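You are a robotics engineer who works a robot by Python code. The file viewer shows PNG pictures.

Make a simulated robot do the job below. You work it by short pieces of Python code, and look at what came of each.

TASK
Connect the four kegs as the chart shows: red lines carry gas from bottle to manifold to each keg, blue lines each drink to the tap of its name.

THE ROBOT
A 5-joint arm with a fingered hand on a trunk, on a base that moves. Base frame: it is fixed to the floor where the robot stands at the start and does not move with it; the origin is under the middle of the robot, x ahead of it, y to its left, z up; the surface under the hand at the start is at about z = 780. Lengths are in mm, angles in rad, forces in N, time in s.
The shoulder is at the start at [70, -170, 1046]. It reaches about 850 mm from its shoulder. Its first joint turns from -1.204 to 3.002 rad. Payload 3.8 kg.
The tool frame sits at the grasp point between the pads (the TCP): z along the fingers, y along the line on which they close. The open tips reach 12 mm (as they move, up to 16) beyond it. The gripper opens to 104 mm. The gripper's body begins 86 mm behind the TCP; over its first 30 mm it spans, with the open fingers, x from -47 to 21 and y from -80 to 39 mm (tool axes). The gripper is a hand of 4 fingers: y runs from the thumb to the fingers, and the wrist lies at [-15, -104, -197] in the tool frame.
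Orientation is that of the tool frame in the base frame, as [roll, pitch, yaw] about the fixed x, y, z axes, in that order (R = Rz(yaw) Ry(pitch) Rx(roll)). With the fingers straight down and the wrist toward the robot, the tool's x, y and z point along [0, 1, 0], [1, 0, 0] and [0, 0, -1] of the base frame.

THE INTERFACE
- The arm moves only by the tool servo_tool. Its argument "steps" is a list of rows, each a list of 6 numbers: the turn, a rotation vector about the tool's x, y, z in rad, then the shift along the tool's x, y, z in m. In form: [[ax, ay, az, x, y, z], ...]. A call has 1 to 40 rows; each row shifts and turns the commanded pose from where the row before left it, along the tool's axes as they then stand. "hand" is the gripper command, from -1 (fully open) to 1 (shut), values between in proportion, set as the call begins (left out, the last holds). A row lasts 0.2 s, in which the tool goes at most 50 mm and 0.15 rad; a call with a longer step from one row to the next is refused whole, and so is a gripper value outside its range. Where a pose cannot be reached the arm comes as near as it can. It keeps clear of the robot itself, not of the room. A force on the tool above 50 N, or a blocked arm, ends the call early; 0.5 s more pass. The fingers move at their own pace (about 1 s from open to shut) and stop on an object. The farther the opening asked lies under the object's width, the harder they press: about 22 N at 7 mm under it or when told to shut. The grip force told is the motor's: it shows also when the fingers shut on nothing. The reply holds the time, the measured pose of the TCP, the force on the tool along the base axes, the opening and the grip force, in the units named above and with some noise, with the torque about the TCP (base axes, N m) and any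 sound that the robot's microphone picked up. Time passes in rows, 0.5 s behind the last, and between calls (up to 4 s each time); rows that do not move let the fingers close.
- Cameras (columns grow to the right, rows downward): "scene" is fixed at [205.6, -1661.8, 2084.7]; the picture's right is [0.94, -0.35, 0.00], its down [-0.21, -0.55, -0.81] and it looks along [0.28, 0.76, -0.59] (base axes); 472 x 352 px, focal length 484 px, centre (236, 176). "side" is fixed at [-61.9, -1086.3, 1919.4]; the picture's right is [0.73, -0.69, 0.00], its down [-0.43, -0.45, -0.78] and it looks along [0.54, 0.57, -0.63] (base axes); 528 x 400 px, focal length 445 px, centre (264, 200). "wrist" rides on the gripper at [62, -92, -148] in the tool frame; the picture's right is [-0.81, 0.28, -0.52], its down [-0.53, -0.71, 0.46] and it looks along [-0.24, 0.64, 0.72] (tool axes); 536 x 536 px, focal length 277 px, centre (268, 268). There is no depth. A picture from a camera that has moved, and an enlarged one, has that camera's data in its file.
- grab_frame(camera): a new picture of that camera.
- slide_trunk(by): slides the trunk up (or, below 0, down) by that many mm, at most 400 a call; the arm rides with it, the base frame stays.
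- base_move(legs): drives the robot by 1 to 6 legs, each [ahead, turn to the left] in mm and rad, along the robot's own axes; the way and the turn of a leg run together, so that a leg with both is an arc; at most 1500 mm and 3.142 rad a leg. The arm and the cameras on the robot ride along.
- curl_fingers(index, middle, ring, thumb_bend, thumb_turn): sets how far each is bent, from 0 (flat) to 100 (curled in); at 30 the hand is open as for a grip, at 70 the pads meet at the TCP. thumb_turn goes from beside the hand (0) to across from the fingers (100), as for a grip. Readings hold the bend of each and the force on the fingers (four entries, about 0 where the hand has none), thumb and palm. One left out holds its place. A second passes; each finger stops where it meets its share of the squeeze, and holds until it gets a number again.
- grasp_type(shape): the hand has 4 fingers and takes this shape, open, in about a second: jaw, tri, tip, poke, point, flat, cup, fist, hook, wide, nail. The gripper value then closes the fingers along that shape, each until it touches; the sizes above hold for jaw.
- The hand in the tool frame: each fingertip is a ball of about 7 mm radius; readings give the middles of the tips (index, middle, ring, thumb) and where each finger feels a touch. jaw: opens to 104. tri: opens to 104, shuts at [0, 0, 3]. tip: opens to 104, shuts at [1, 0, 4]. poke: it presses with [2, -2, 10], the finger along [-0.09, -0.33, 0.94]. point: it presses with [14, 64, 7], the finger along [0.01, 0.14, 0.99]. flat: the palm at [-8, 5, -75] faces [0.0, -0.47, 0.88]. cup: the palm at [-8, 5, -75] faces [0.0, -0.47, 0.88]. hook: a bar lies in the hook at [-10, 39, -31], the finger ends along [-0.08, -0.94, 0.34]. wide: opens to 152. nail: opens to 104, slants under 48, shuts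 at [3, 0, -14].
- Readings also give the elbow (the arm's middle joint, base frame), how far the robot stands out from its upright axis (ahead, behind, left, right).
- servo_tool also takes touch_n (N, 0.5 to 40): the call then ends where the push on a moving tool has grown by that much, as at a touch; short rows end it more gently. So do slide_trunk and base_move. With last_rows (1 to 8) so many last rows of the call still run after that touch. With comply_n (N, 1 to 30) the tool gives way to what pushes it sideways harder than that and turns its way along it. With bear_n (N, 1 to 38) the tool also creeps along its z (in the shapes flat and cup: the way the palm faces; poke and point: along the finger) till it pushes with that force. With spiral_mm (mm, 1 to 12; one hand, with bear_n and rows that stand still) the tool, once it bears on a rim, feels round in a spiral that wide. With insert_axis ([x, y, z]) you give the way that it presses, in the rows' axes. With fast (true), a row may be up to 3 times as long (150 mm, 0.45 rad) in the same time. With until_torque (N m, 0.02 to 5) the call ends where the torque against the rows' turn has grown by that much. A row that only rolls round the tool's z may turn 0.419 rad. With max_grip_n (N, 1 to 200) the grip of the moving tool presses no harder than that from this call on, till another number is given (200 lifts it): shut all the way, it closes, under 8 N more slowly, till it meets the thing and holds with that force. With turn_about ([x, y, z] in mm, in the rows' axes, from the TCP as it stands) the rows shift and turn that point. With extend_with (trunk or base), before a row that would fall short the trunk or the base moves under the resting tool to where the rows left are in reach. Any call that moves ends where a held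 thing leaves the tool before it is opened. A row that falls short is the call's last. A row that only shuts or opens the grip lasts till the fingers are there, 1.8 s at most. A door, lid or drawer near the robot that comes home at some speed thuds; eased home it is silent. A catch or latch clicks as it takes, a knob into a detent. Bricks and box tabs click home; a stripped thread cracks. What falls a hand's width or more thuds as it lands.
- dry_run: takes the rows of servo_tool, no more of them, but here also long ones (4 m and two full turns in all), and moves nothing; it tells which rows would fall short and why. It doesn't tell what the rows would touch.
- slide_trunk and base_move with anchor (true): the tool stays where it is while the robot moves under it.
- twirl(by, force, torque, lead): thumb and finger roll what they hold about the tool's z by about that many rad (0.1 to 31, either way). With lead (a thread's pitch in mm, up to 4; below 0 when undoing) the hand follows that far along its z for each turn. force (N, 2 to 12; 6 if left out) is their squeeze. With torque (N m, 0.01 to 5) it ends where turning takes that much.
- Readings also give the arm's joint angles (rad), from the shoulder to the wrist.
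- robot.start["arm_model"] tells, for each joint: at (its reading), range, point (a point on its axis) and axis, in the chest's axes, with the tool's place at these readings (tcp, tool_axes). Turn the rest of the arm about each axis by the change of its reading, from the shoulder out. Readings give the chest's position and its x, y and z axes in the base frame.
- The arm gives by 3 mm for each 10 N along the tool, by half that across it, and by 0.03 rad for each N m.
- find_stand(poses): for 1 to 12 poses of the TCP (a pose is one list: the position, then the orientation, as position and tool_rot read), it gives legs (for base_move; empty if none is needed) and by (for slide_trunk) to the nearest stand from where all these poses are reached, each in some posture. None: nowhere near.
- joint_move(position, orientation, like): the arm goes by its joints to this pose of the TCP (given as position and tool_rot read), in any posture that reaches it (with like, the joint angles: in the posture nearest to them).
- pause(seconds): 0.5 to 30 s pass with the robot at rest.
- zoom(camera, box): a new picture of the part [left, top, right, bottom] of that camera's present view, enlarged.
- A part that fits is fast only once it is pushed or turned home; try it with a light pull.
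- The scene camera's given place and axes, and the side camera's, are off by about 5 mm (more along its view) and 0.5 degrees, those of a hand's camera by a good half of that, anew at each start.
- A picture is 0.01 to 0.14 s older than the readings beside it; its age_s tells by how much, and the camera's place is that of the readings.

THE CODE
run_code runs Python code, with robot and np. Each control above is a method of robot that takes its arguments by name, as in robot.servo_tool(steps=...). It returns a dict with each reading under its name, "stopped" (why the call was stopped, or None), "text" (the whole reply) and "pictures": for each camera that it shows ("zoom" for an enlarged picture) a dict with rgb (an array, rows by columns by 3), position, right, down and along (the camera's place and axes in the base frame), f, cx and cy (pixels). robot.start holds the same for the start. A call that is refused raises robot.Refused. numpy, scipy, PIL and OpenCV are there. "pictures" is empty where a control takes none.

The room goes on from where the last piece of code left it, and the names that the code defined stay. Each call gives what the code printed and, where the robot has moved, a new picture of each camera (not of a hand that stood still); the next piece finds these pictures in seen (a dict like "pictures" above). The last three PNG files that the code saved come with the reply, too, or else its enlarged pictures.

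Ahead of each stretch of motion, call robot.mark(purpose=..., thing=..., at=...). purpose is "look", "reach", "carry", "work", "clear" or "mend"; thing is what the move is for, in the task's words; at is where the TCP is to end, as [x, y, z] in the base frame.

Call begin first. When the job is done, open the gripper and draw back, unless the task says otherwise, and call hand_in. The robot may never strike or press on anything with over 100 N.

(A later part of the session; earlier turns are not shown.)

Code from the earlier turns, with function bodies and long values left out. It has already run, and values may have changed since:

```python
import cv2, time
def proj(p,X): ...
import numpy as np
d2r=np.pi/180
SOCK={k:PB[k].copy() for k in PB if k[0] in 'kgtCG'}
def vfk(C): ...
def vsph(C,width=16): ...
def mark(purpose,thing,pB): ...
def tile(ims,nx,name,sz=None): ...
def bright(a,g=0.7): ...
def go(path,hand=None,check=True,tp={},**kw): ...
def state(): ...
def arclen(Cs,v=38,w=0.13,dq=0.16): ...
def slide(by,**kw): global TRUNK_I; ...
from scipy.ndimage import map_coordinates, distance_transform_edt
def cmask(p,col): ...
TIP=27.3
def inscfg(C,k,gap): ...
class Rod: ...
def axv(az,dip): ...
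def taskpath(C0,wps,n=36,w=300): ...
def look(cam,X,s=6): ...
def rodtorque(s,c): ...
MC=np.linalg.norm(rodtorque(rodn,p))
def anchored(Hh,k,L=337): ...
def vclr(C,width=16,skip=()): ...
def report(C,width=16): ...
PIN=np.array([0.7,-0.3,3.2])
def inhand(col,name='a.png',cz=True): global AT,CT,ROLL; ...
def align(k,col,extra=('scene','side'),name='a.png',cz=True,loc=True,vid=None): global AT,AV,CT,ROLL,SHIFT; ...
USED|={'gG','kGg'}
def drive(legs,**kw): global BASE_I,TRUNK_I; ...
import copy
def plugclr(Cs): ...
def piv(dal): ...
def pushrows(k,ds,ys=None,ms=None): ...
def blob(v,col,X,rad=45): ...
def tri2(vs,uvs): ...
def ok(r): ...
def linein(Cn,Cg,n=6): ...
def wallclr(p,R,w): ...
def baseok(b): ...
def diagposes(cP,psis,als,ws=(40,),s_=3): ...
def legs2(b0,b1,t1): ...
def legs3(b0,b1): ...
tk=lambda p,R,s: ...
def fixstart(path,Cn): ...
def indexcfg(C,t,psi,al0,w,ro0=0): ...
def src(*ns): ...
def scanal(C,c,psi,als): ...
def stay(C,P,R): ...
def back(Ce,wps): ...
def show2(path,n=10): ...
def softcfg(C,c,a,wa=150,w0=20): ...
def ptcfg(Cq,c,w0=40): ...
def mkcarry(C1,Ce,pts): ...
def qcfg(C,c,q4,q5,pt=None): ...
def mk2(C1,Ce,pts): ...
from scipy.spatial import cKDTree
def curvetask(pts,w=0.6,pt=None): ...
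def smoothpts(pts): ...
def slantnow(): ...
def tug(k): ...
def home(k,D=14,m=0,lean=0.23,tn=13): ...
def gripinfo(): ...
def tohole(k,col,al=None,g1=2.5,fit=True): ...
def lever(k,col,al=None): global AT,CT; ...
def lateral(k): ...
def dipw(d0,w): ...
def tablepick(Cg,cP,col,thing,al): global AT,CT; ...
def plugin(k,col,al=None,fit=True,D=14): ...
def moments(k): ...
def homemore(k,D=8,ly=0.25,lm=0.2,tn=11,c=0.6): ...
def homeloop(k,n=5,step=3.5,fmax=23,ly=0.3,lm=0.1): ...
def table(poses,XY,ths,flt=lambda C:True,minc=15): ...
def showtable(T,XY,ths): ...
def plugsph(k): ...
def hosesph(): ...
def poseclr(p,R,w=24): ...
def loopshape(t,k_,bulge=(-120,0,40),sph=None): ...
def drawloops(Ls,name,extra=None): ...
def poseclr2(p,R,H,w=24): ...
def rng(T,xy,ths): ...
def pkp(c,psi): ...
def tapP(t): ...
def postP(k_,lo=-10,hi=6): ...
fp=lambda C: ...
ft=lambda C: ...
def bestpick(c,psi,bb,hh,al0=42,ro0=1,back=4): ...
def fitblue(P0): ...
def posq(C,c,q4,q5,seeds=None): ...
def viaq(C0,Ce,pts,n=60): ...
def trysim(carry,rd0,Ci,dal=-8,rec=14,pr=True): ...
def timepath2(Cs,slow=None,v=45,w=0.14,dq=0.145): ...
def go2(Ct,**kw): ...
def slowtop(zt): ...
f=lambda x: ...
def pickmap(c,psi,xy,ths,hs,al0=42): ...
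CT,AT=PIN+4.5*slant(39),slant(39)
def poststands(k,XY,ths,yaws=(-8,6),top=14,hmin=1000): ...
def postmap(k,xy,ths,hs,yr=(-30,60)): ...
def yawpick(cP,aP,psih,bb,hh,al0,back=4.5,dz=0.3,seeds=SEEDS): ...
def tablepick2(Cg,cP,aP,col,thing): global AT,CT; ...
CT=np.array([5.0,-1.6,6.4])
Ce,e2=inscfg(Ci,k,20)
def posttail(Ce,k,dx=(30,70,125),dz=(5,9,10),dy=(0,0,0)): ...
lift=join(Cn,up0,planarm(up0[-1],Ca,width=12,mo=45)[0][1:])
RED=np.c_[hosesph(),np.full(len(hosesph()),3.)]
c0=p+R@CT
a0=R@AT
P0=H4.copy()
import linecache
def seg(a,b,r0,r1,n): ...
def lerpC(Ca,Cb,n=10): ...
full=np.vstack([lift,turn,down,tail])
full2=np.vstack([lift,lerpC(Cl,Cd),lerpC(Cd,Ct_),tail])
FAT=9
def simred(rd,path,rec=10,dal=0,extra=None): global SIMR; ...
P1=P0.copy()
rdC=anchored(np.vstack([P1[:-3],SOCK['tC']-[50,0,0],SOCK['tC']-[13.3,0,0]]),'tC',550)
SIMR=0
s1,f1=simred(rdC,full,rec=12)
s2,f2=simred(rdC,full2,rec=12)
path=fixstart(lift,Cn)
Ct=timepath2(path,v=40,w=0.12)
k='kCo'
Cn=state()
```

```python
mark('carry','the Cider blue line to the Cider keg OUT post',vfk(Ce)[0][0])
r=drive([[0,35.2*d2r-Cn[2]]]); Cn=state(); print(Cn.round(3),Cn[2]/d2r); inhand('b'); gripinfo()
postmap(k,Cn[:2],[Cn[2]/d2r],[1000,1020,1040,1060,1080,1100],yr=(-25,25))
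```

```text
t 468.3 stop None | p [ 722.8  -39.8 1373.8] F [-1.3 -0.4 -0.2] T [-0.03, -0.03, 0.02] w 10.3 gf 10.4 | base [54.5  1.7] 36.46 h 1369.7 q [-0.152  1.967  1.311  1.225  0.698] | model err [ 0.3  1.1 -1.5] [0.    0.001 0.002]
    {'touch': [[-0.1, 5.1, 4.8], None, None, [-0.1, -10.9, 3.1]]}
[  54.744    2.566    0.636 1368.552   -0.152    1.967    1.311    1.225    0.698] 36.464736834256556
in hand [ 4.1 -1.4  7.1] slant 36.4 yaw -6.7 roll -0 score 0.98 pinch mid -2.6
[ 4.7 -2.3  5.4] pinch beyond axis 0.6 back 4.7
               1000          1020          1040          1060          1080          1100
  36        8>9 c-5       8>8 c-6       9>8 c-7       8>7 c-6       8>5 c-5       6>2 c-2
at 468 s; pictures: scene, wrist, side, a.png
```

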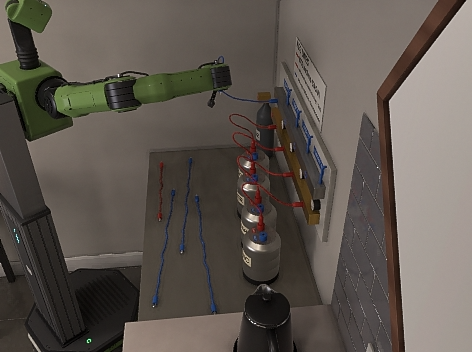

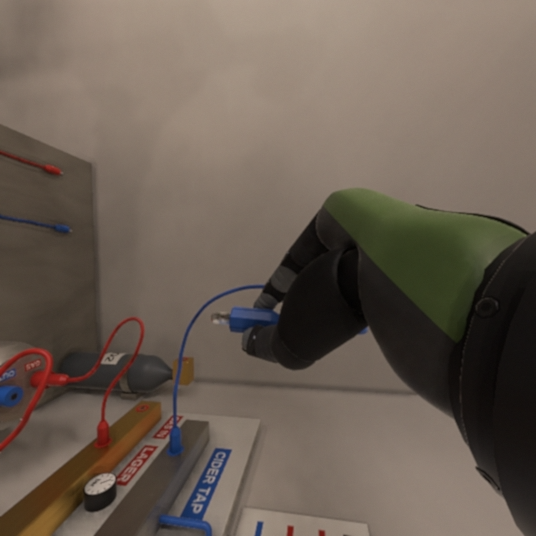

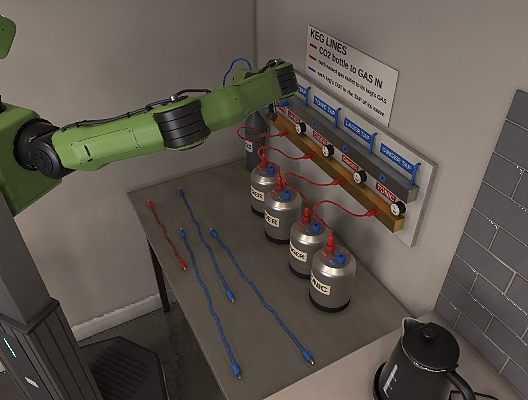

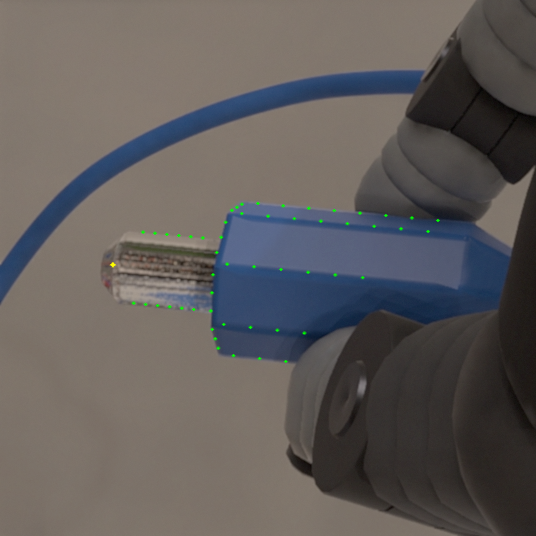

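```python
postmap(k,Cn[:2],[Cn[2]/d2r],[1100,1110,1120,1130,1140],yr=(-25,25))
HN=1110; Cs=Cn.copy(); Cs[3]=HN
print(report(lerpC(Cn,Cs),12))
c0=SOCK[k]+[0,0,TIP+20]; p,R=[x[0] for x in vfk(Cs)[:2]]; print((p+R@CT).round(),(R@AT).round(2))
tail=taskpath(Cs,[((775,-52,1072),axv(0,90)),((820,-54,1048),axv(0,90)),(c0,axv(0,90))],n=24); show2(tail,6); print(report(tail,12),plugclr(tail))
s3,f3=simred(rdC,np.vstack([lift,lerpC(lift[-1],Cn),lerpC(Cn,Cs),tail]),rec=12); drawloops([f[0] for f in f3[7:]],'a.png',f3[-1][1]); print(s3.X[::3].round().tolist())
```

```text
1100          1110          1120          1130          1140
  36        6>2 c-2      6>-1 c-0       4>-4 c2       3>-9 c5      1>-16 c3
fing 147@9 hand 189@9 arm 215@9 body 287@9 self 254@0 cam 90@1 hose 53@8 jlim 0.60
[ 725.  -38. 1108.] [-0.08 -0.   -1.  ]
ik err 0.1 max joint step 0.08
[ 725.  -38. 1108.] [-0.08 -0.   -1.  ] [-0.15  1.97  1.31  1.23  0.7 ] y [-0.69  0.7   0.17] clr 68
[ 744.  -45. 1094.] [-0.04 -0.   -1.  ] [-0.19  1.95  1.29  1.18  0.65] y [-0.66  0.74  0.14] clr 52
[ 769.  -51. 1076.] [-0. -0. -1.] [-0.22  1.93  1.28  1.07  0.61] y [-0.6   0.79  0.12] clr 34
[ 790.  -54. 1063.] [ 0. -0. -1.] [-0.25  1.92  1.3   0.94  0.62] y [-0.51  0.85  0.11] clr 23
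[ 818.  -54. 1049.] [ 0. -0. -1.] [-0.28  1.93  1.36  0.71  0.69] y [-0.34  0.93  0.12] clr 12
[ 848.  -53. 1039.] [ 0. -0. -1.] [-0.32  1.98  1.45  0.37  0.83] y [-0.09  0.99  0.12] clr 16
fing 64@23 hand 111@23 arm 155@23 body 287@0 self 254@23 cam 90@10 hose -4@20 jlim 0.59 (np.float64(14.0), np.float64(37.0))
tq y [ 0.05  0.37  0.44  0.39  0.27  0.41  0.7   0.36  0.22 -0.12 -0.13 -0.37] 
   |tq| [0.1  0.43 0.59 0.68 0.72 0.72 0.72 0.7  0.67 0.54 0.5  0.38]
[[848.0, -53.0, 1040.0], [840.0, -51.0, 1094.0], [804.0, -31.0, 1124.0], [761.0, -4.0, 1124.0], [726.0, 30.0, 1109.0], [708.0, 76.0, 1098.0], [714.0, 126.0, 1104.0], [743.0, 160.0, 1127.0], [785.0, 172.0, 1155.0], [831.0, 168.0, 1177.0], [879.0, 159.0, 1195.0], [929.0, 154.0, 1203.0], [976.0, 154.0, 1203.0]]
at 468 s; pictures: a.png
```

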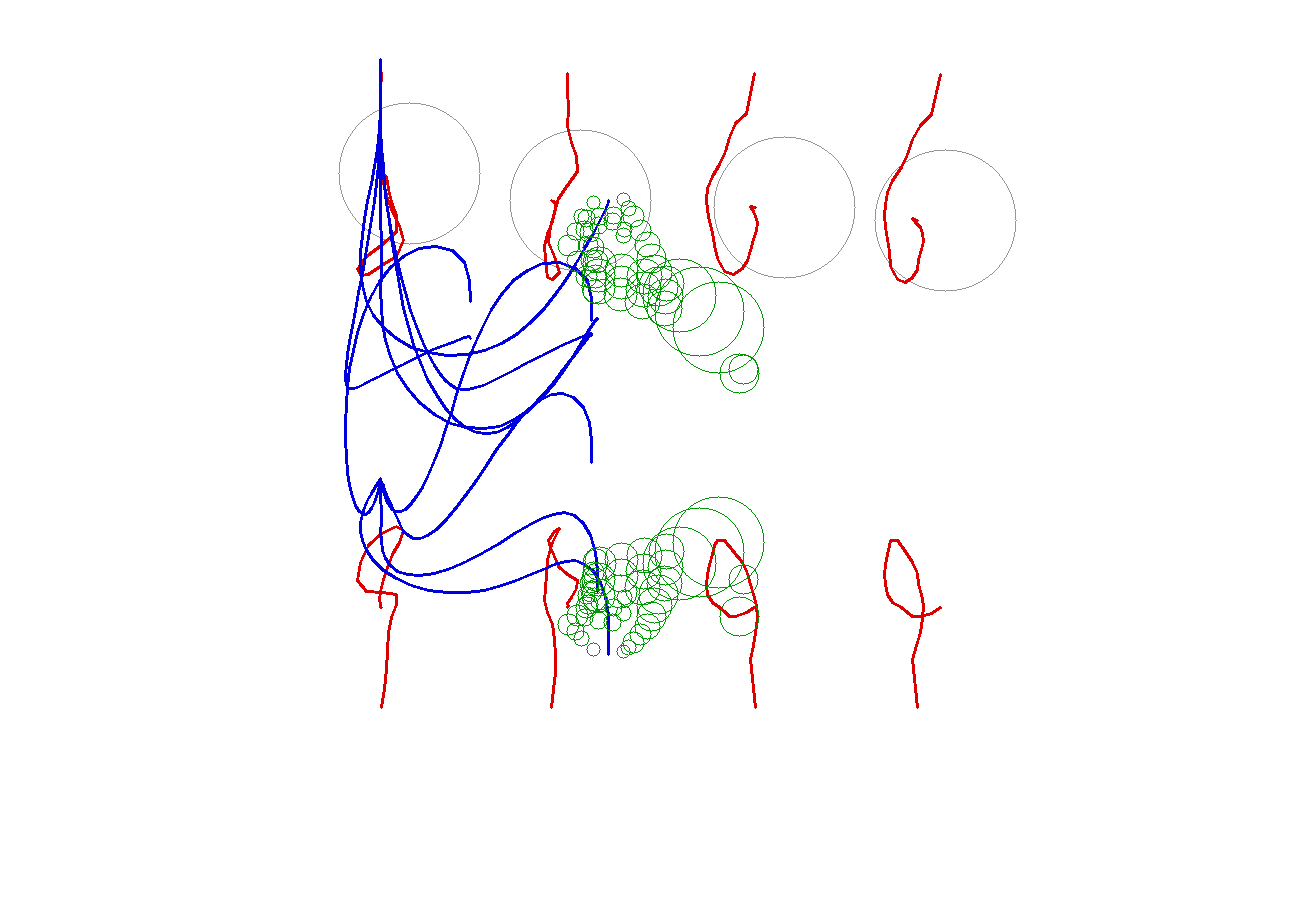

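```python
vs=[look('side',(800,50,1300),3.0),look('scene',(800,50,1300),4.0),look('wrist',(800,100,1250),1.5)]
sA,fA=simred(rdC,np.vstack([lift,lerpC(lift[-1],Cn)]),rec=3)
ims=[]
for v in vs:
    im=bright(v['rgb'])
    for P in sA.X:
        u,w=proj(v,P); cv2.circle(im,(int(u),int(w)),2,(255,255,0),-1)
    ims.append(im)
tile(ims,3,'a.png'); print(sA.X[::3].round().tolist())
```

```text
tq y [0.05 0.28 0.28] 
   |tq| [0.1  0.72 0.7 ]
[[725.0, -38.0, 1368.0], [723.0, -22.0, 1415.0], [705.0, 23.0, 1411.0], [691.0, 55.0, 1374.0], [685.0, 75.0, 1326.0], [687.0, 90.0, 1277.0], [703.0, 105.0, 1230.0], [735.0, 120.0, 1193.0], [780.0, 135.0, 1176.0], [830.0, 146.0, 1179.0], [879.0, 152.0, 1193.0], [929.0, 154.0, 1203.0], [976.0, 154.0, 1203.0]]
at 469 s; pictures: a.png
```

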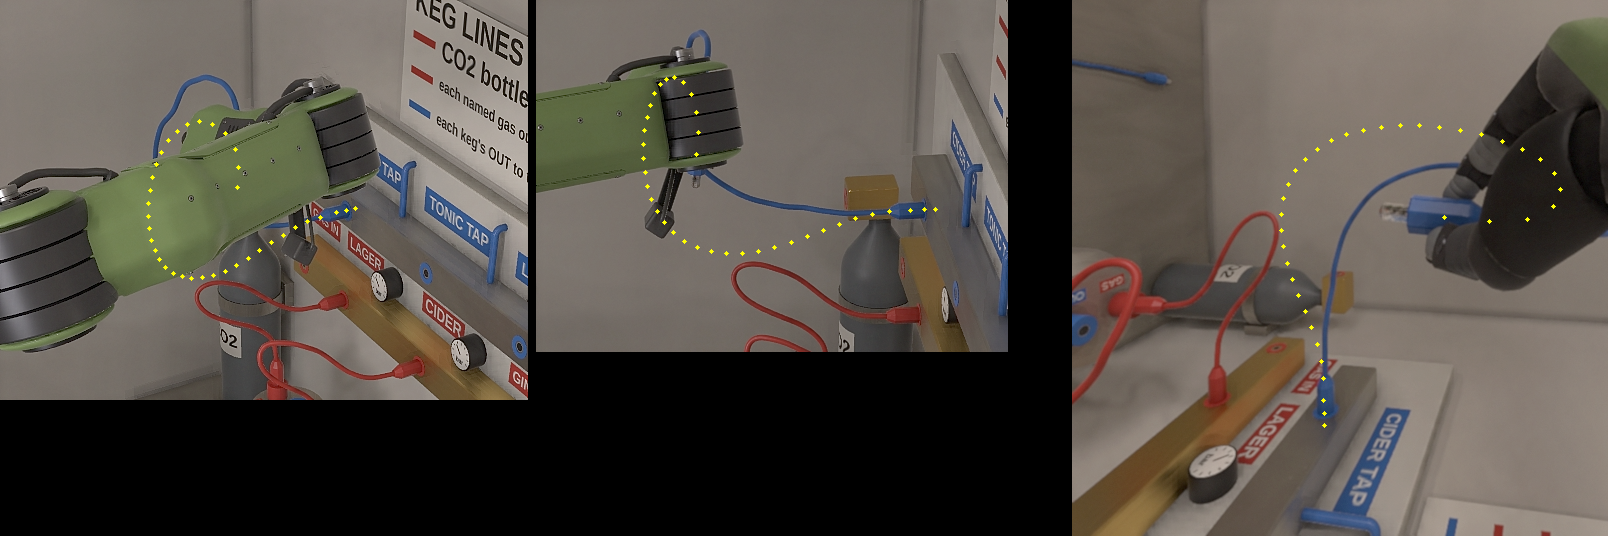

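```python
print(Rod.w,Rod.ratio,Rod.mu,{a:(np.shape(b) if hasattr(b,'shape') else b) for a,b in vars(sA).items()})
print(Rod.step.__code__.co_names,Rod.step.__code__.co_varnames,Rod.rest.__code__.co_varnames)
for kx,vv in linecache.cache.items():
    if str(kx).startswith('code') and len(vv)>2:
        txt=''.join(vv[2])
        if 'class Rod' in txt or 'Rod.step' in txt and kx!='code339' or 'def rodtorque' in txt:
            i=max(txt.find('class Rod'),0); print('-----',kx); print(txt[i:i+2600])
```

```text
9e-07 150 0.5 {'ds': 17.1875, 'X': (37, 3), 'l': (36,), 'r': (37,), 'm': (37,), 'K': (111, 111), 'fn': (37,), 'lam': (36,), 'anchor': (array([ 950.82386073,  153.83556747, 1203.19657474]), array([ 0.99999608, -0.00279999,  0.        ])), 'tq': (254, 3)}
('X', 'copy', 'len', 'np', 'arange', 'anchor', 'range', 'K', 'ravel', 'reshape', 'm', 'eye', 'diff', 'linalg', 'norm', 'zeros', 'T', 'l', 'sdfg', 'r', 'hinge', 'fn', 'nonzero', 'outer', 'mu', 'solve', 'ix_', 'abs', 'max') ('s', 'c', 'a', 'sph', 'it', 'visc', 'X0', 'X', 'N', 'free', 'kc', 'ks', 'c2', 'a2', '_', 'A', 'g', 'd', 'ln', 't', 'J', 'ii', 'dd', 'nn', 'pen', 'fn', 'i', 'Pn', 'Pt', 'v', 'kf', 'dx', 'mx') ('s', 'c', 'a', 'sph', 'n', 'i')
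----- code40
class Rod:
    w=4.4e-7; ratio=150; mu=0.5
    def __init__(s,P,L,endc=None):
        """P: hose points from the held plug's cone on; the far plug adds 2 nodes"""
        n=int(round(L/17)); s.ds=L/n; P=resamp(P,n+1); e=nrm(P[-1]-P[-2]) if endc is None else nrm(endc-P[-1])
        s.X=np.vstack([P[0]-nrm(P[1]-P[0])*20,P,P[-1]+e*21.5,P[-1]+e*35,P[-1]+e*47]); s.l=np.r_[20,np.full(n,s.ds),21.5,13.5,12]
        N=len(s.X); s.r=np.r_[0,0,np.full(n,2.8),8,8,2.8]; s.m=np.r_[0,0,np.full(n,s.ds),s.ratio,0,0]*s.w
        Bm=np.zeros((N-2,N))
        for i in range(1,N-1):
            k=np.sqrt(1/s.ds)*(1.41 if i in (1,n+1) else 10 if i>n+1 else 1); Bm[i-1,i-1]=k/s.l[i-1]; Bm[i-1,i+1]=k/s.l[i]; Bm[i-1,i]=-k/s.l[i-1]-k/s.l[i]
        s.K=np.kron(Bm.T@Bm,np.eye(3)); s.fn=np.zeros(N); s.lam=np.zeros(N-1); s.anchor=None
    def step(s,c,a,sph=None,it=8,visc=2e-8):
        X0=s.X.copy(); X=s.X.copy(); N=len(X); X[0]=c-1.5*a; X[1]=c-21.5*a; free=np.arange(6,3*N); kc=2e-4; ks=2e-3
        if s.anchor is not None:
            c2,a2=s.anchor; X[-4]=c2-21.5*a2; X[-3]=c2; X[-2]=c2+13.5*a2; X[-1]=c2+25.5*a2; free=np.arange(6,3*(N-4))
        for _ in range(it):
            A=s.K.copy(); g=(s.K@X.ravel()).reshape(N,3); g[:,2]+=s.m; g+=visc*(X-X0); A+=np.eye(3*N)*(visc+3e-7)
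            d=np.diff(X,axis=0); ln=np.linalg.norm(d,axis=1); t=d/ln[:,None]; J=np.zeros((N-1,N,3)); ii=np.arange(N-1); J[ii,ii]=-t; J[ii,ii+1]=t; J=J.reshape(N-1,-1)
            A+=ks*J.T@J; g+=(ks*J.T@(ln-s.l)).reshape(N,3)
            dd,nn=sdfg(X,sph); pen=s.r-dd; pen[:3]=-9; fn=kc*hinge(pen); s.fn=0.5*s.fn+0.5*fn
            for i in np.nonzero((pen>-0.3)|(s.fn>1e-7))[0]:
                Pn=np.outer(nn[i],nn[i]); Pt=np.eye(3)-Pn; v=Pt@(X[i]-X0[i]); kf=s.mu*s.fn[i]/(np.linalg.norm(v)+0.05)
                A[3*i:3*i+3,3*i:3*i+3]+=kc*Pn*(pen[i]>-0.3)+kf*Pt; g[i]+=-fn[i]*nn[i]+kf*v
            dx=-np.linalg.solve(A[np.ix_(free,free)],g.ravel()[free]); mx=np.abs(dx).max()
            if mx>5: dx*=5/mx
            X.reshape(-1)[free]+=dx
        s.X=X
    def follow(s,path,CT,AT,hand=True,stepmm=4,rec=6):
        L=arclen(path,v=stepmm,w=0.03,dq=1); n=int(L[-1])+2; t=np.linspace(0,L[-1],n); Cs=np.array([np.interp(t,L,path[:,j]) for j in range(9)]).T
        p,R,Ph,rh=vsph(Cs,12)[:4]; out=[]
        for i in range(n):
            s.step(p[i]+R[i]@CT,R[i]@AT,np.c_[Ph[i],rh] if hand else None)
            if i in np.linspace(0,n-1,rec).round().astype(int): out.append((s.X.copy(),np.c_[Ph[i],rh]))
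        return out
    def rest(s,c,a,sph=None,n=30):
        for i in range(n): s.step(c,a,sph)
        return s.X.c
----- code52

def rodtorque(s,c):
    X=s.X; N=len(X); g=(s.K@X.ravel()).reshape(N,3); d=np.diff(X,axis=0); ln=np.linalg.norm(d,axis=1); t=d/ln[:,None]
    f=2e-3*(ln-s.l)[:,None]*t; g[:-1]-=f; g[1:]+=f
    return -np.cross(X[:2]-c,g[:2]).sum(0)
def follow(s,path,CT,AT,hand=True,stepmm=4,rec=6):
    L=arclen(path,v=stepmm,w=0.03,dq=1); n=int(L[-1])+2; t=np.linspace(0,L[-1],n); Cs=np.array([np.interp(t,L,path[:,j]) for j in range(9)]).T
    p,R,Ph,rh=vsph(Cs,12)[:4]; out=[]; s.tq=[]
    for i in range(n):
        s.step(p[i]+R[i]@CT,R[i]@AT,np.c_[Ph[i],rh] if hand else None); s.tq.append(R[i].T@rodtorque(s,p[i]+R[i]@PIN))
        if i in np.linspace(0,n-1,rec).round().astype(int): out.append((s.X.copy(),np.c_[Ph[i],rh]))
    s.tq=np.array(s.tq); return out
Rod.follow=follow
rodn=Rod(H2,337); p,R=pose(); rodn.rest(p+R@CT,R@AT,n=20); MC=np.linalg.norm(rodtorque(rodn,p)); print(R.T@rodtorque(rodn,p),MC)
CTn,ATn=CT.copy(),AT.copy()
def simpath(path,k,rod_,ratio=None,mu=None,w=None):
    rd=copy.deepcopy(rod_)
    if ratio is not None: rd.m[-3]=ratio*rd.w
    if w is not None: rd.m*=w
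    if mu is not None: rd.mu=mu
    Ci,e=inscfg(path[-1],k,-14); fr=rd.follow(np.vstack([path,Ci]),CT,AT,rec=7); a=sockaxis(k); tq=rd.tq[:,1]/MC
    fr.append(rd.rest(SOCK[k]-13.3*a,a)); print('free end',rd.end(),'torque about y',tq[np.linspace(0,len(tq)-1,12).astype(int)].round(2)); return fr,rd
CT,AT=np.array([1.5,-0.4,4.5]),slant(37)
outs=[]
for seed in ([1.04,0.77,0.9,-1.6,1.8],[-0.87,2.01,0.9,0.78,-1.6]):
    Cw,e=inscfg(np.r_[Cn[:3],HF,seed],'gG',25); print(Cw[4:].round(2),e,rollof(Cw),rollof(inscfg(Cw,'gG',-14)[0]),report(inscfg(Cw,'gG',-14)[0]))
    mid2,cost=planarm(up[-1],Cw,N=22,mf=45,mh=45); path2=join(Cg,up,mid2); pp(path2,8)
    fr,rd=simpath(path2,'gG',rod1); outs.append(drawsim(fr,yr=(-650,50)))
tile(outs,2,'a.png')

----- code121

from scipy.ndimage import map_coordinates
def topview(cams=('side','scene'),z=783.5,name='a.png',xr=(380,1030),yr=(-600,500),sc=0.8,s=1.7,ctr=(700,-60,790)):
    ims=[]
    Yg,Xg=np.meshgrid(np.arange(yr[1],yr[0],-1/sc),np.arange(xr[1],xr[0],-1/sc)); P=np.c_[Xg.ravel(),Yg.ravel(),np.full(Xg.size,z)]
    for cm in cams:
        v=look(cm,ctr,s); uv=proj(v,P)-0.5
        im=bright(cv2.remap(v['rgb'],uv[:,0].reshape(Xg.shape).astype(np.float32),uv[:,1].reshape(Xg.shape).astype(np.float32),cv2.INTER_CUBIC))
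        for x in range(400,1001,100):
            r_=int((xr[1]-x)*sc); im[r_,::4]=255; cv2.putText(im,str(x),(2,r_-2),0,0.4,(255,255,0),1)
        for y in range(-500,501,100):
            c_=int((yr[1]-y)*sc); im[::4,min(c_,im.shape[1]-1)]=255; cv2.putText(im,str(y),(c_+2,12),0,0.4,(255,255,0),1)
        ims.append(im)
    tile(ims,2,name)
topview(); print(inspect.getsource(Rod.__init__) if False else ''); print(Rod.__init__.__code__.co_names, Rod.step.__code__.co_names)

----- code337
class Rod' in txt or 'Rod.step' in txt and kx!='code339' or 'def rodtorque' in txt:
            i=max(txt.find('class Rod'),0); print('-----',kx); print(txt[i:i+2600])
at 469 s; pictures: none, as the robot has not moved
```

```python
def rodcost(X,vs,col='b'):
    t=0
    for v in vs:
        m=cmask(v,col); Dm=distance_transform_edt(~m); uv=proj(v,X[2:-4]); okk=(uv[:,0]>0)&(uv[:,0]<m.shape[1]-1)&(uv[:,1]>0)&(uv[:,1]<m.shape[0]-1)
        t+=np.minimum(Dm[uv[okk,1].astype(int),uv[okk,0].astype(int)],25).mean()
    return t
p,R,Ph,rh=[x[0] if np.ndim(x)>1 else x for x in vsph(Cn[None],12)[:4]]; HS=np.c_[Ph,rh]; c0=p+R@CT; a0=R@AT
ims=[bright(v['rgb']) for v in vs]; RS={}
for f_,colr in ((0.25,(255,0,0)),(0.45,(0,255,0)),(0.7,(255,255,0))):
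    s=copy.deepcopy(sA); s.m=s.m*f_; s.rest(c0,a0,HS,n=250); RS[f_]=s; print(f_,round(rodcost(s.X,vs),1),s.X[::4].round().tolist())
    for im,v in zip(ims,vs):
        for P in s.X:
            u,w=proj(v,P); cv2.circle(im,(int(u),int(w)),2,colr,-1)
tile(ims,3,'a.png')
```

```text
0.25 46.0 [[725.0, -38.0, 1368.0], [727.0, -19.0, 1434.0], [721.0, 44.0, 1454.0], [718.0, 105.0, 1425.0], [724.0, 144.0, 1370.0], [747.0, 163.0, 1308.0], [788.0, 166.0, 1254.0], [845.0, 160.0, 1217.0], [912.0, 154.0, 1204.0], [976.0, 154.0, 1203.0]]
0.45 44.3 [[725.0, -38.0, 1368.0], [723.0, -15.0, 1431.0], [707.0, 49.0, 1435.0], [696.0, 100.0, 1392.0], [702.0, 133.0, 1332.0], [729.0, 151.0, 1272.0], [779.0, 157.0, 1227.0], [844.0, 157.0, 1205.0], [912.0, 154.0, 1203.0], [976.0, 154.0, 1203.0]]
0.7 61.2 [[725.0, -38.0, 1368.0], [719.0, -11.0, 1426.0], [696.0, 49.0, 1411.0], [684.0, 89.0, 1357.0], [690.0, 114.0, 1293.0], [720.0, 132.0, 1235.0], [776.0, 146.0, 1199.0], [844.0, 152.0, 1193.0], [912.0, 154.0, 1202.0], [976.0, 154.0, 1203.0]]
at 469 s; pictures: a.png
```

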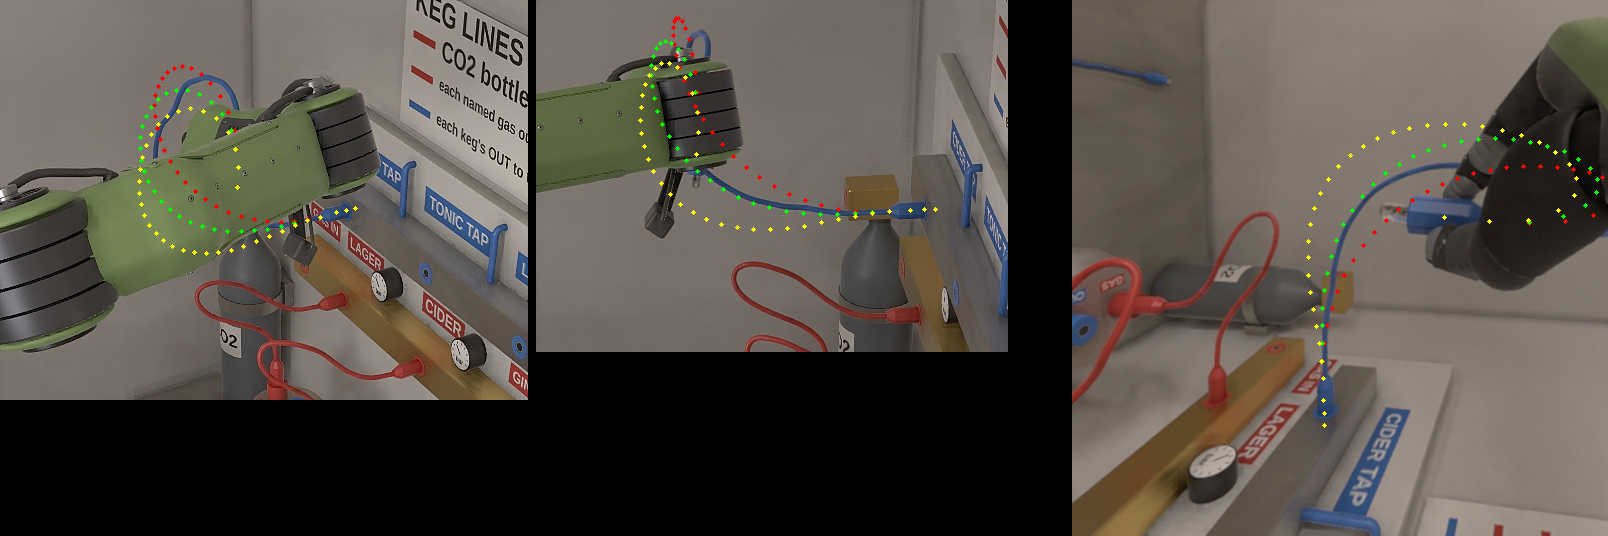

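```python
sB=copy.deepcopy(sA); sB.m=sB.m*0.4; sB.rest(c0,a0,HS,n=250)
Ci,e=inscfg(tail[-1],k,-14)
s4,f4=simred(sB,np.vstack([lerpC(Cn,Cs),tail,Ci]),rec=8); print(s4.X[::3].round().tolist())
s5=copy.deepcopy(s4); s5.rest(SOCK[k]+[0,0,13.3],np.array([0,0,-1.]),np.c_[RED[:,:3],np.full(len(RED),12)],n=200); print(s5.X[::3].round().tolist())
drawloops([f[0] for f in f4[3:]]+[s5.X],'a.png',f4[-1][1])
```

```text
tq y [ 0.2   0.1   0.02 -0.04 -0.09 -0.17 -0.26 -0.28] 
   |tq| [0.41 0.37 0.34 0.31 0.3  0.3  0.26 0.28]
[[848.0, -53.0, 1006.0], [841.0, -53.0, 1060.0], [810.0, -47.0, 1099.0], [767.0, -31.0, 1122.0], [727.0, 0.0, 1131.0], [704.0, 45.0, 1136.0], [707.0, 95.0, 1143.0], [736.0, 136.0, 1155.0], [780.0, 157.0, 1170.0], [828.0, 162.0, 1185.0], [878.0, 158.0, 1198.0], [929.0, 154.0, 1203.0], [976.0, 154.0, 1203.0]]
[[848.0, -53.0, 1006.0], [840.0, -53.0, 1059.0], [806.0, -47.0, 1097.0], [763.0, -29.0, 1116.0], [724.0, 3.0, 1123.0], [702.0, 49.0, 1128.0], [707.0, 99.0, 1136.0], [737.0, 138.0, 1149.0], [781.0, 158.0, 1166.0], [829.0, 162.0, 1183.0], [878.0, 158.0, 1197.0], [929.0, 154.0, 1203.0], [976.0, 154.0, 1203.0]]
at 469 s; pictures: a.png
```

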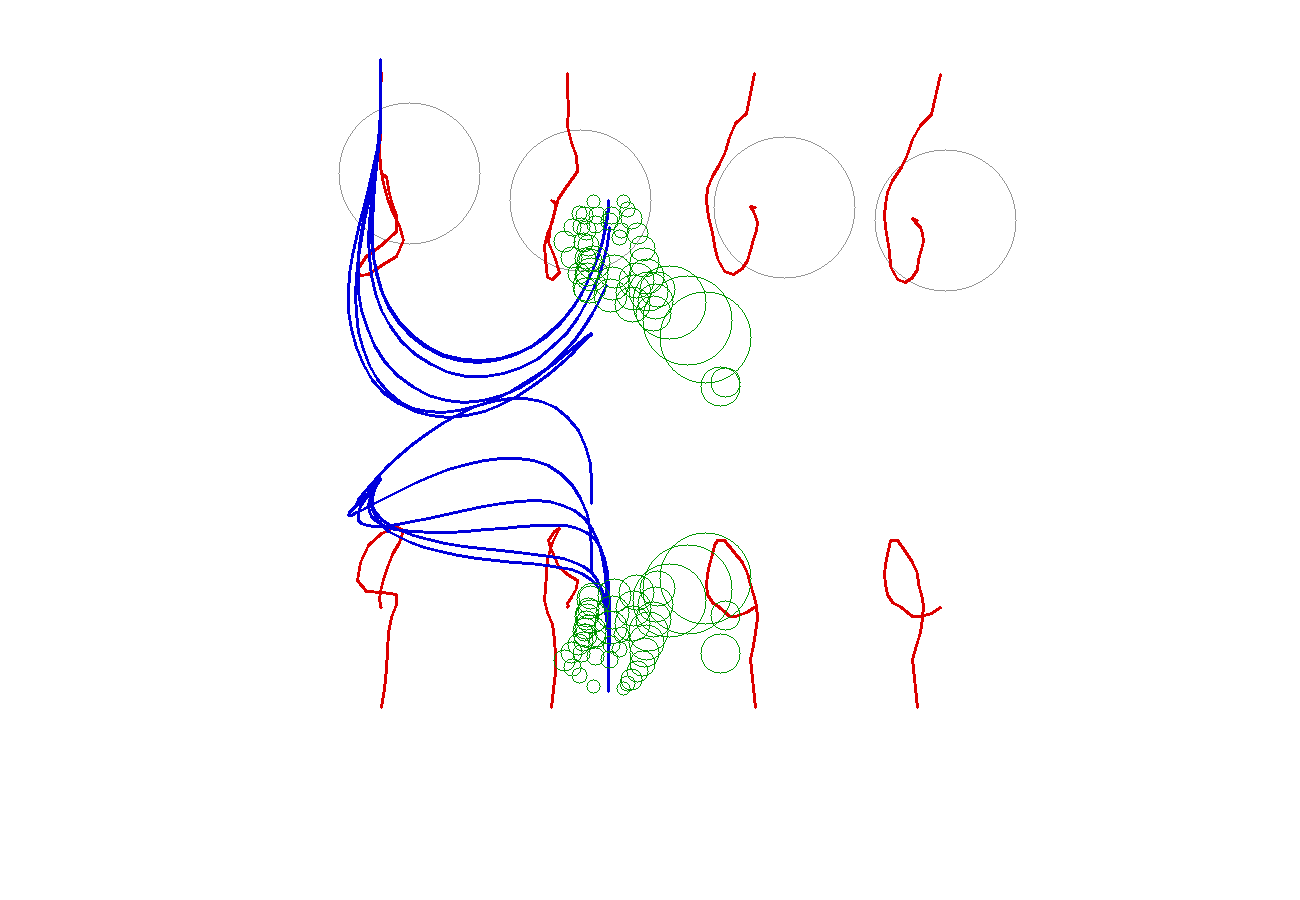

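```python
Rod.w=3.8e-7; Rod.ratio=300
mark('carry','the Cider blue line to the Cider keg OUT post',vfk(tail[-1])[0][0])
r=slide(HN-state()[3]); inhand('b'); gripinfo(); Cn=state()
c0=SOCK[k]+[0,0,TIP+20]
tail=taskpath(Cn,[((775,-56,1072),axv(0,90)),((820,-58,1048),axv(0,90)),(c0,axv(0,90))],n=24); show2(tail,6); print(report(tail,12),plugclr(tail))
```

```text
t 472.3 stop None | p [ 721.9  -42.3 1115.5] F [ 0.   0.3 -1.1] T [0.0, 0.0, 0.02] w 9.7 gf 9.7 | base [54.7  0.3] 36.49 h 1110.0 q [-0.152  1.967  1.309  1.225  0.698] | model err [-1.4  0.3 -0.4] [0.    0.001 0.   ]
    {'touch': [[0.7, 4.7, 4.1], None, None, [1.1, -10.9, 2.9]]}
Traceback (most recent call last):
  File "code340", line 3, in <module>
    r=slide(HN-state()[3]); inhand('b'); gripinfo(); Cn=state()
                            ~~~~~~^^^^^
  File "code80", line 14, in inhand
    p,R=pose(); v=look('wrist',p+R@(CT+AT*9),6); (ps,x,sd,cost),c0,a0=wristfit(v,col,p,R,cz)
                                                                      ~~~~~~~~^^^^^^^^^^^^^^
  File "code80", line 5, in wristfit
    c0,a0=coarse(v,col,p+R@c0,R@a0) if cz else (p+R@c0,R@a0)
          ~~~~~~^^^^^^^^^^^^^^^^^^^
  File "code77", line 12, in coarse
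    E=[(c0+s*a+8.2*sd,a) for s in (11,8,5,2,-1,-4)]+[(c0+s*a-8.2*sd,a) for s in (12,10.5)]+[(rim(t,FRONT),sd) for t in (-7,-5.5,-4,4,5.5,7)]+[(c0+s*a+g*RS[col]*sd,a) for s in (18,21,24) for g in (1,-1)]
                                                                                                                                                        ~~^^^^^
KeyError: 'b'
at 473 s; pictures: scene, wrist, side, 1372_zoom.png
```

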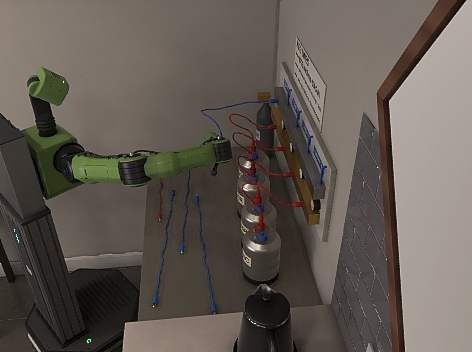

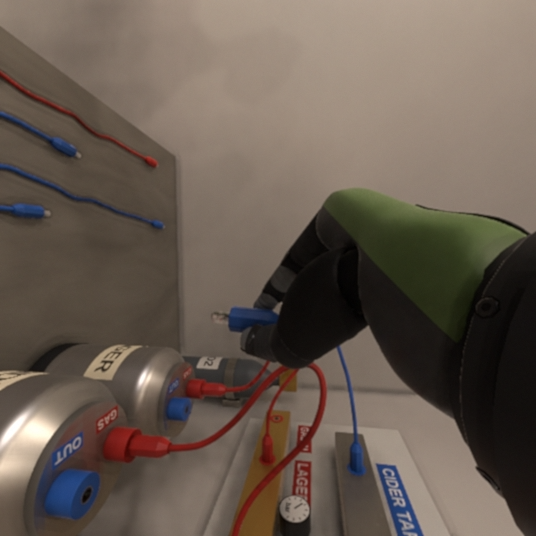

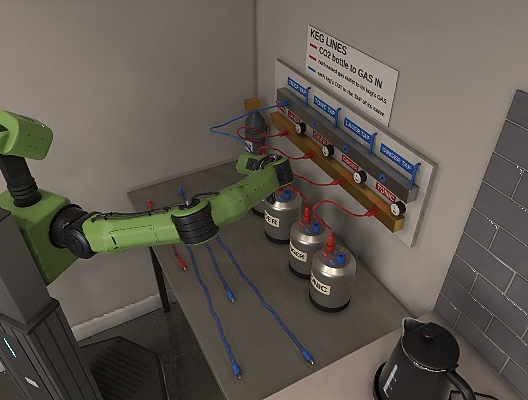

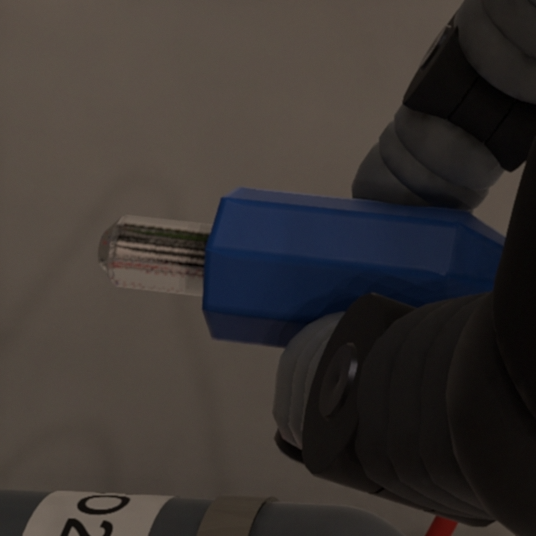

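```python
import re,types
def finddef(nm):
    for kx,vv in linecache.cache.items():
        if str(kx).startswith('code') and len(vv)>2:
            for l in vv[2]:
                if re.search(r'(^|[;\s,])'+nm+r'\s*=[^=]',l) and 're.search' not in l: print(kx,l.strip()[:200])
def usedglobals():
    import dis
    u={}
    def scan(co,n):
        for ins in dis.get_instructions(co):
            if ins.opname=='LOAD_GLOBAL': u.setdefault(ins.argval,set()).add(n)
        for c in co.co_consts:
            if isinstance(c,types.CodeType): scan(c,n)
    for n,o in list(globals().items()):
        if isinstance(o,types.FunctionType) and o.__code__.co_filename.startswith('code'): scan(o.__code__,n)
    return u
UG=usedglobals()
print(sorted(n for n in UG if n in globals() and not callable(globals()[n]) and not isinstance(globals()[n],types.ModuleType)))
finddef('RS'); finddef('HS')
```

```text
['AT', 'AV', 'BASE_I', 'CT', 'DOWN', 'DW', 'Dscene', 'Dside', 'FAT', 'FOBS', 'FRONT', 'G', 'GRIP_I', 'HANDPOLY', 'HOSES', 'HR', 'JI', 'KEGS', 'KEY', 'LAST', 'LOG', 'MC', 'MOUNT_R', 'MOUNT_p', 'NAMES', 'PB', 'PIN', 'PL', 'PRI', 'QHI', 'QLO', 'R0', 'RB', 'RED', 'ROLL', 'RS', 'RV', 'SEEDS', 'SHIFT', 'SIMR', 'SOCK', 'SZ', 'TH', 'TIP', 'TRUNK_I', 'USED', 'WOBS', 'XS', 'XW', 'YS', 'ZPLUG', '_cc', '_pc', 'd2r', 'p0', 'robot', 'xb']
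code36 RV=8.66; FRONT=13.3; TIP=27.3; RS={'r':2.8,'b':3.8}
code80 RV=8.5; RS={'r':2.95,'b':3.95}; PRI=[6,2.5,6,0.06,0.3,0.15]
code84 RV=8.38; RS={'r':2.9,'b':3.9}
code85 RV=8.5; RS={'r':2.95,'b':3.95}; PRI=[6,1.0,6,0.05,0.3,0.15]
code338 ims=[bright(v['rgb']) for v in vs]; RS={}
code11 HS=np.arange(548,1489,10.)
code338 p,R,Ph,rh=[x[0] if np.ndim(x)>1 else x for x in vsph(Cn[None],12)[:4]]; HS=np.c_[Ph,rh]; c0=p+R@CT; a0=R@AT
at 473 s; pictures: none, as the robot has not moved
```

```python
RS={'r':2.95,'b':3.95}
inhand('b'); gripinfo(); Cn=state()
c0=SOCK[k]+[0,0,TIP+20]
tail=taskpath(Cn,[((775,-56,1072),axv(0,90)),((820,-58,1048),axv(0,90)),(c0,axv(0,90))],n=24); show2(tail,6); print(report(tail,12),plugclr(tail))
```

```text
in hand [ 4.6 -1.4  7.3] slant 37.4 yaw -5.7 roll 1 score 0.98 pinch mid -3.1
[ 5.4 -2.8  5. ] pinch beyond axis 1.4 back 5.1
ik err 0.1 max joint step 0.08
[ 725.  -40. 1107.] [-0.08  0.02 -1.  ] [-0.15  1.97  1.31  1.23  0.7 ] y [-0.69  0.71  0.17] clr 69
[ 744.  -47. 1093.] [-0.04  0.01 -1.  ] [-0.19  1.96  1.28  1.18  0.65] y [-0.66  0.74  0.13] clr 53
[ 769.  -55. 1076.] [-0.  0. -1.] [-0.24  1.95  1.27  1.09  0.61] y [-0.6   0.79  0.1 ] clr 34
[ 790.  -58. 1063.] [ 0. -0. -1.] [-0.26  1.94  1.28  0.97  0.63] y [-0.52  0.85  0.1 ] clr 21
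[ 818.  -58. 1049.] [ 0. -0. -1.] [-0.29  1.95  1.34  0.74  0.7 ] y [-0.35  0.93  0.1 ] clr 10
[ 848.  -53. 1039.] [ 0. -0. -1.] [-0.34  2.01  1.44  0.38  0.85] y [-0.09  0.99  0.1 ] clr 15
fing 65@23 hand 112@23 arm 159@22 body 287@0 self 252@23 cam 90@10 hose -7@20 jlim 0.56 (np.float64(14.0), np.float64(37.0))
at 473 s; pictures: a.png
```

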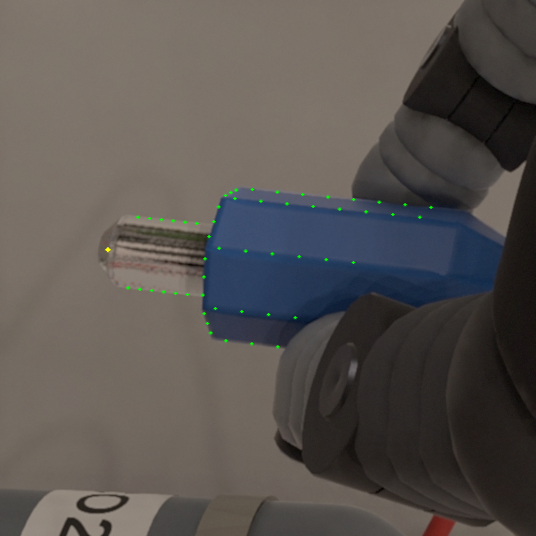

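```python
best=None
for y1 in (-40,-46,-52):
    for y2 in (-42,-47,-53):
        for z2 in (1044,1052):
            import io,contextlib
            with contextlib.redirect_stdout(io.StringIO()):
                t_=taskpath(Cn,[((775,y1,1072),axv(0,90)),((820,y2,z2),axv(0,90)),(c0,axv(0,90))],n=20)
            cl=vclr(t_,12)['hose'].min()
            if best is None or cl>best[0]+0.5: best=(cl,y1,y2,z2,t_)
print(best[:4]); tail=best[4]; print(report(tail,12),plugclr(tail))
mark('carry','the Cider blue line to the Cider keg OUT post',vfk(tail[-1])[0][0])
r=go(tail,tp=dict(v=25,w=0.11)); ps=align(k,'b')
```

```text
(np.float64(0.024771336170452685), -40, -42, 1044)
fing 65@19 hand 112@19 arm 159@19 body 287@0 self 252@19 cam 90@7 hose 0@19 jlim 0.56 (np.float64(14.0), np.float64(31.0))
t 474.9 stop None | p [ 844.8  -51.9 1047.3] F [ 0.2 -0.4  0.1] T [-0.02, 0.0, -0.03] w 6.5 gf 10.0 | base [54.8  0.3] 36.48 h 1110.4 q [-0.342  2.009  1.442  0.375  0.855] | model err [-0.9  1.7 -1.4] [-0.     0.001  0.002]
    {'touch': [[-0.4, 6.7, 3.6], None, None, [0.5, -10.4, 4.4]], "joints allow a turn about the tool's z of": [0.349, -0.175]}
   rows 9 miss [0.  1.  0.3] [-0.    0.12 -0.02] dq [ 0.715 -0.     0.003 -0.    -0.001  0.005]
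holes ['kCo'] tool shift [ 0.8 -0.8  0.4] rot [-0.0001 -0.0003 -0.0004] res 0.0
hole: wrist [-0.1  0.  -0.1] 1.23 | wrist only tip [ 1.4 -2.1 22. ] score 0.94 | depth by 46 points: -1.0 profile 10 10 9 12 20 21 17 13 7 6 7 9 10
in hand [ 4.7 -3.   4.7] slant 40.9 yaw -7.1 mid -3.0 | tip - hole [ 0.6 -2.7 22.3] axis [ 0.062 -0.018 -0.998]
at 476 s; pictures: scene, wrist, side, a.png
```

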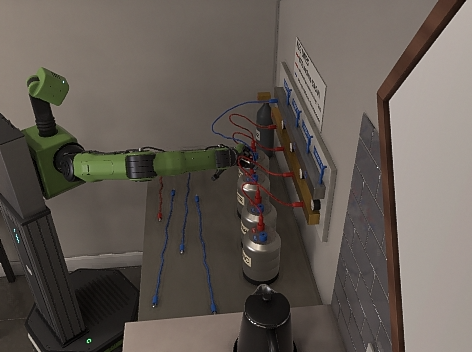

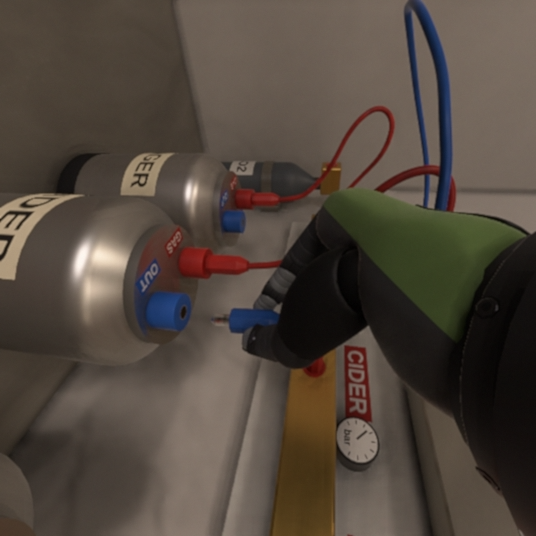

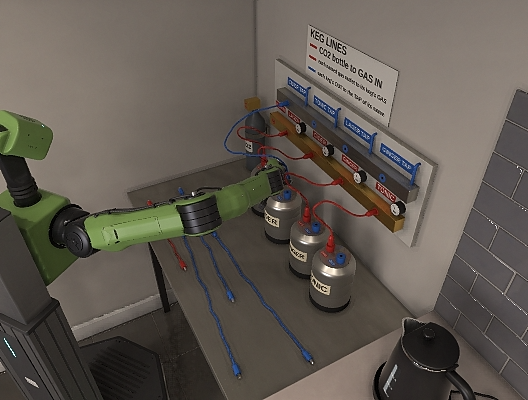

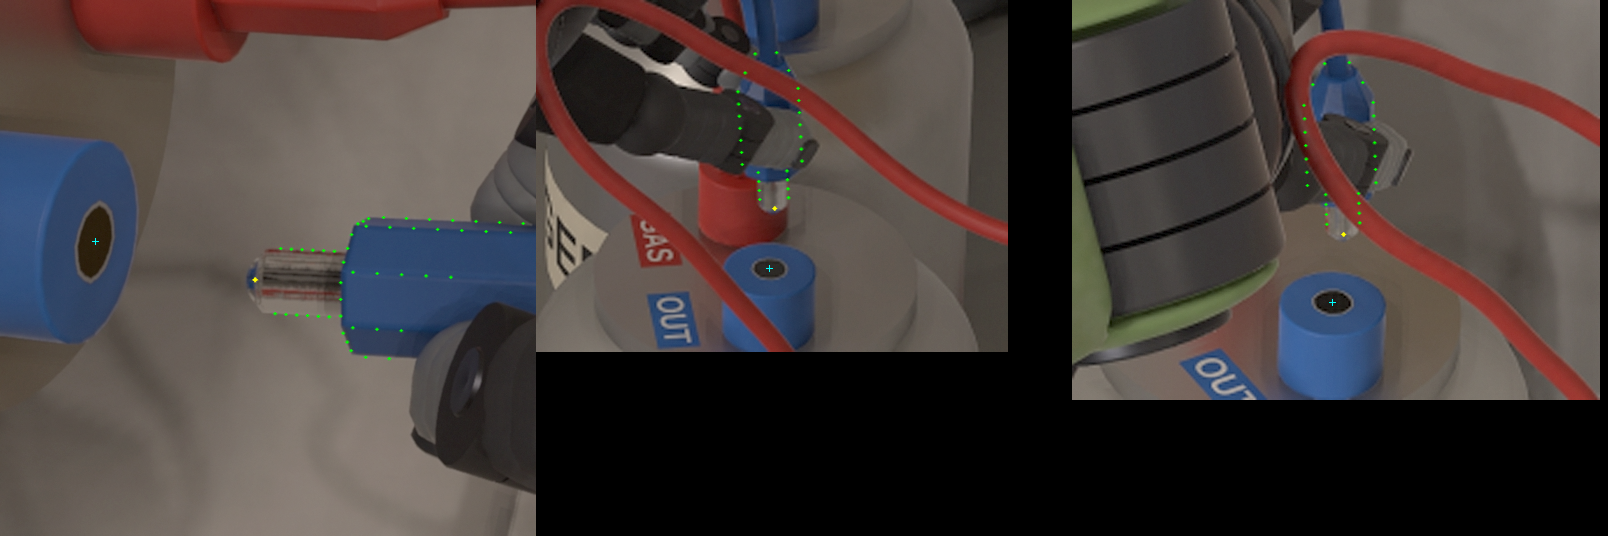

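```python
gripinfo(); r=plugin(k,'b',None,fit=False); print(USED)
```

```text
[ 4.4 -2.7  5.2] pinch beyond axis 0.9 back 4.4
fing 45@4 hand 97@4 arm 151@4 body 287@0 self 251@4 cam 90@4 hose 0@0 jlim 0.54
t 477.1 stop None | p [ 846.6  -50.1 1026.4] F [-0.4 -0.1 -0.4] T [-0.01, 0.03, -0.03] w 6.2 gf 9.9 | base [54.4  1.7] 36.49 h 1110.5 q [-0.387  2.025  1.482  0.265  0.958] | model err [ 0.1 -0.3 -1.2] [0.003 0.001 0.001]
    {'touch': [[-0.5, 5.7, 4.4], None, None, [0.3, -9.8, 3.8]], "joints allow a turn about the tool's z of": [0.175, 0.0]}
in hand [ 4.5 -2.9  4.9] slant 41.3 yaw -6.8 score 0.95 tip - hole [0.3 0.4 1.1] axis [ 0.009  0.006 -1.   ]
t 480.8 stop None | p [ 846.9  -49.9 1020.4] F [0.7 1.5 2.4] T [0.01, -0.04, 0.0] w 6.8 gf 17.6 | base [53.5  2.1] 36.5 h 1109.9 q [-0.405  2.032  1.487  0.243  0.976] | model err [ 0.7 -0.2  0.5] [-0.001 -0.001 -0.001]
    {'touch': [[4.3, 5.7, 5.1], None, None, [0.7, -8.9, 2.6]], "joints allow a turn about the tool's z of": [0.175, 0.0]}
in hand [ 5.2 -2.7  3.3] slant 45.7 yaw -6.6 score 0.88 tip - hole [ 0.6  0.4 -4.9] axis [ 0.073  0.    -0.997]
depth 4.9 push 2.4 side(y) 1.8 side(m) 0.7 | moment about m -25 about y -12
m shift -0.5
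t 483.2 stop None | p [ 844.1  -51.6 1011.8] F [-2.1  2.8 11.3] T [0.13, -0.05, 0.02] w 3.3 gf 22.0 | base [52.1  3.2] 36.5 h 1110.1 q [-0.408  2.009  1.513  0.19   0.96 ] | model err [-0.6 -0.4  1.6] [-0.002 -0.002  0.001]
    {'touch': [[1.1, 7.9, 5.2], None, None, [-4.5, -7.2, 2.3]], "joints allow a turn about the tool's z of": [0.0, 0.0]}
heard None depth 14.4 push 11.3 side(y) 4.0 side(m) -2.2 | moment about m 74 about y -45
{'gT', 'kLg', 'kGg', 'tC', 'gL', 'kTg', 'gG', 'gC', 'kCg'}
at 483 s; pictures: scene, wrist, side, a1.png, a2.png, a.png
```

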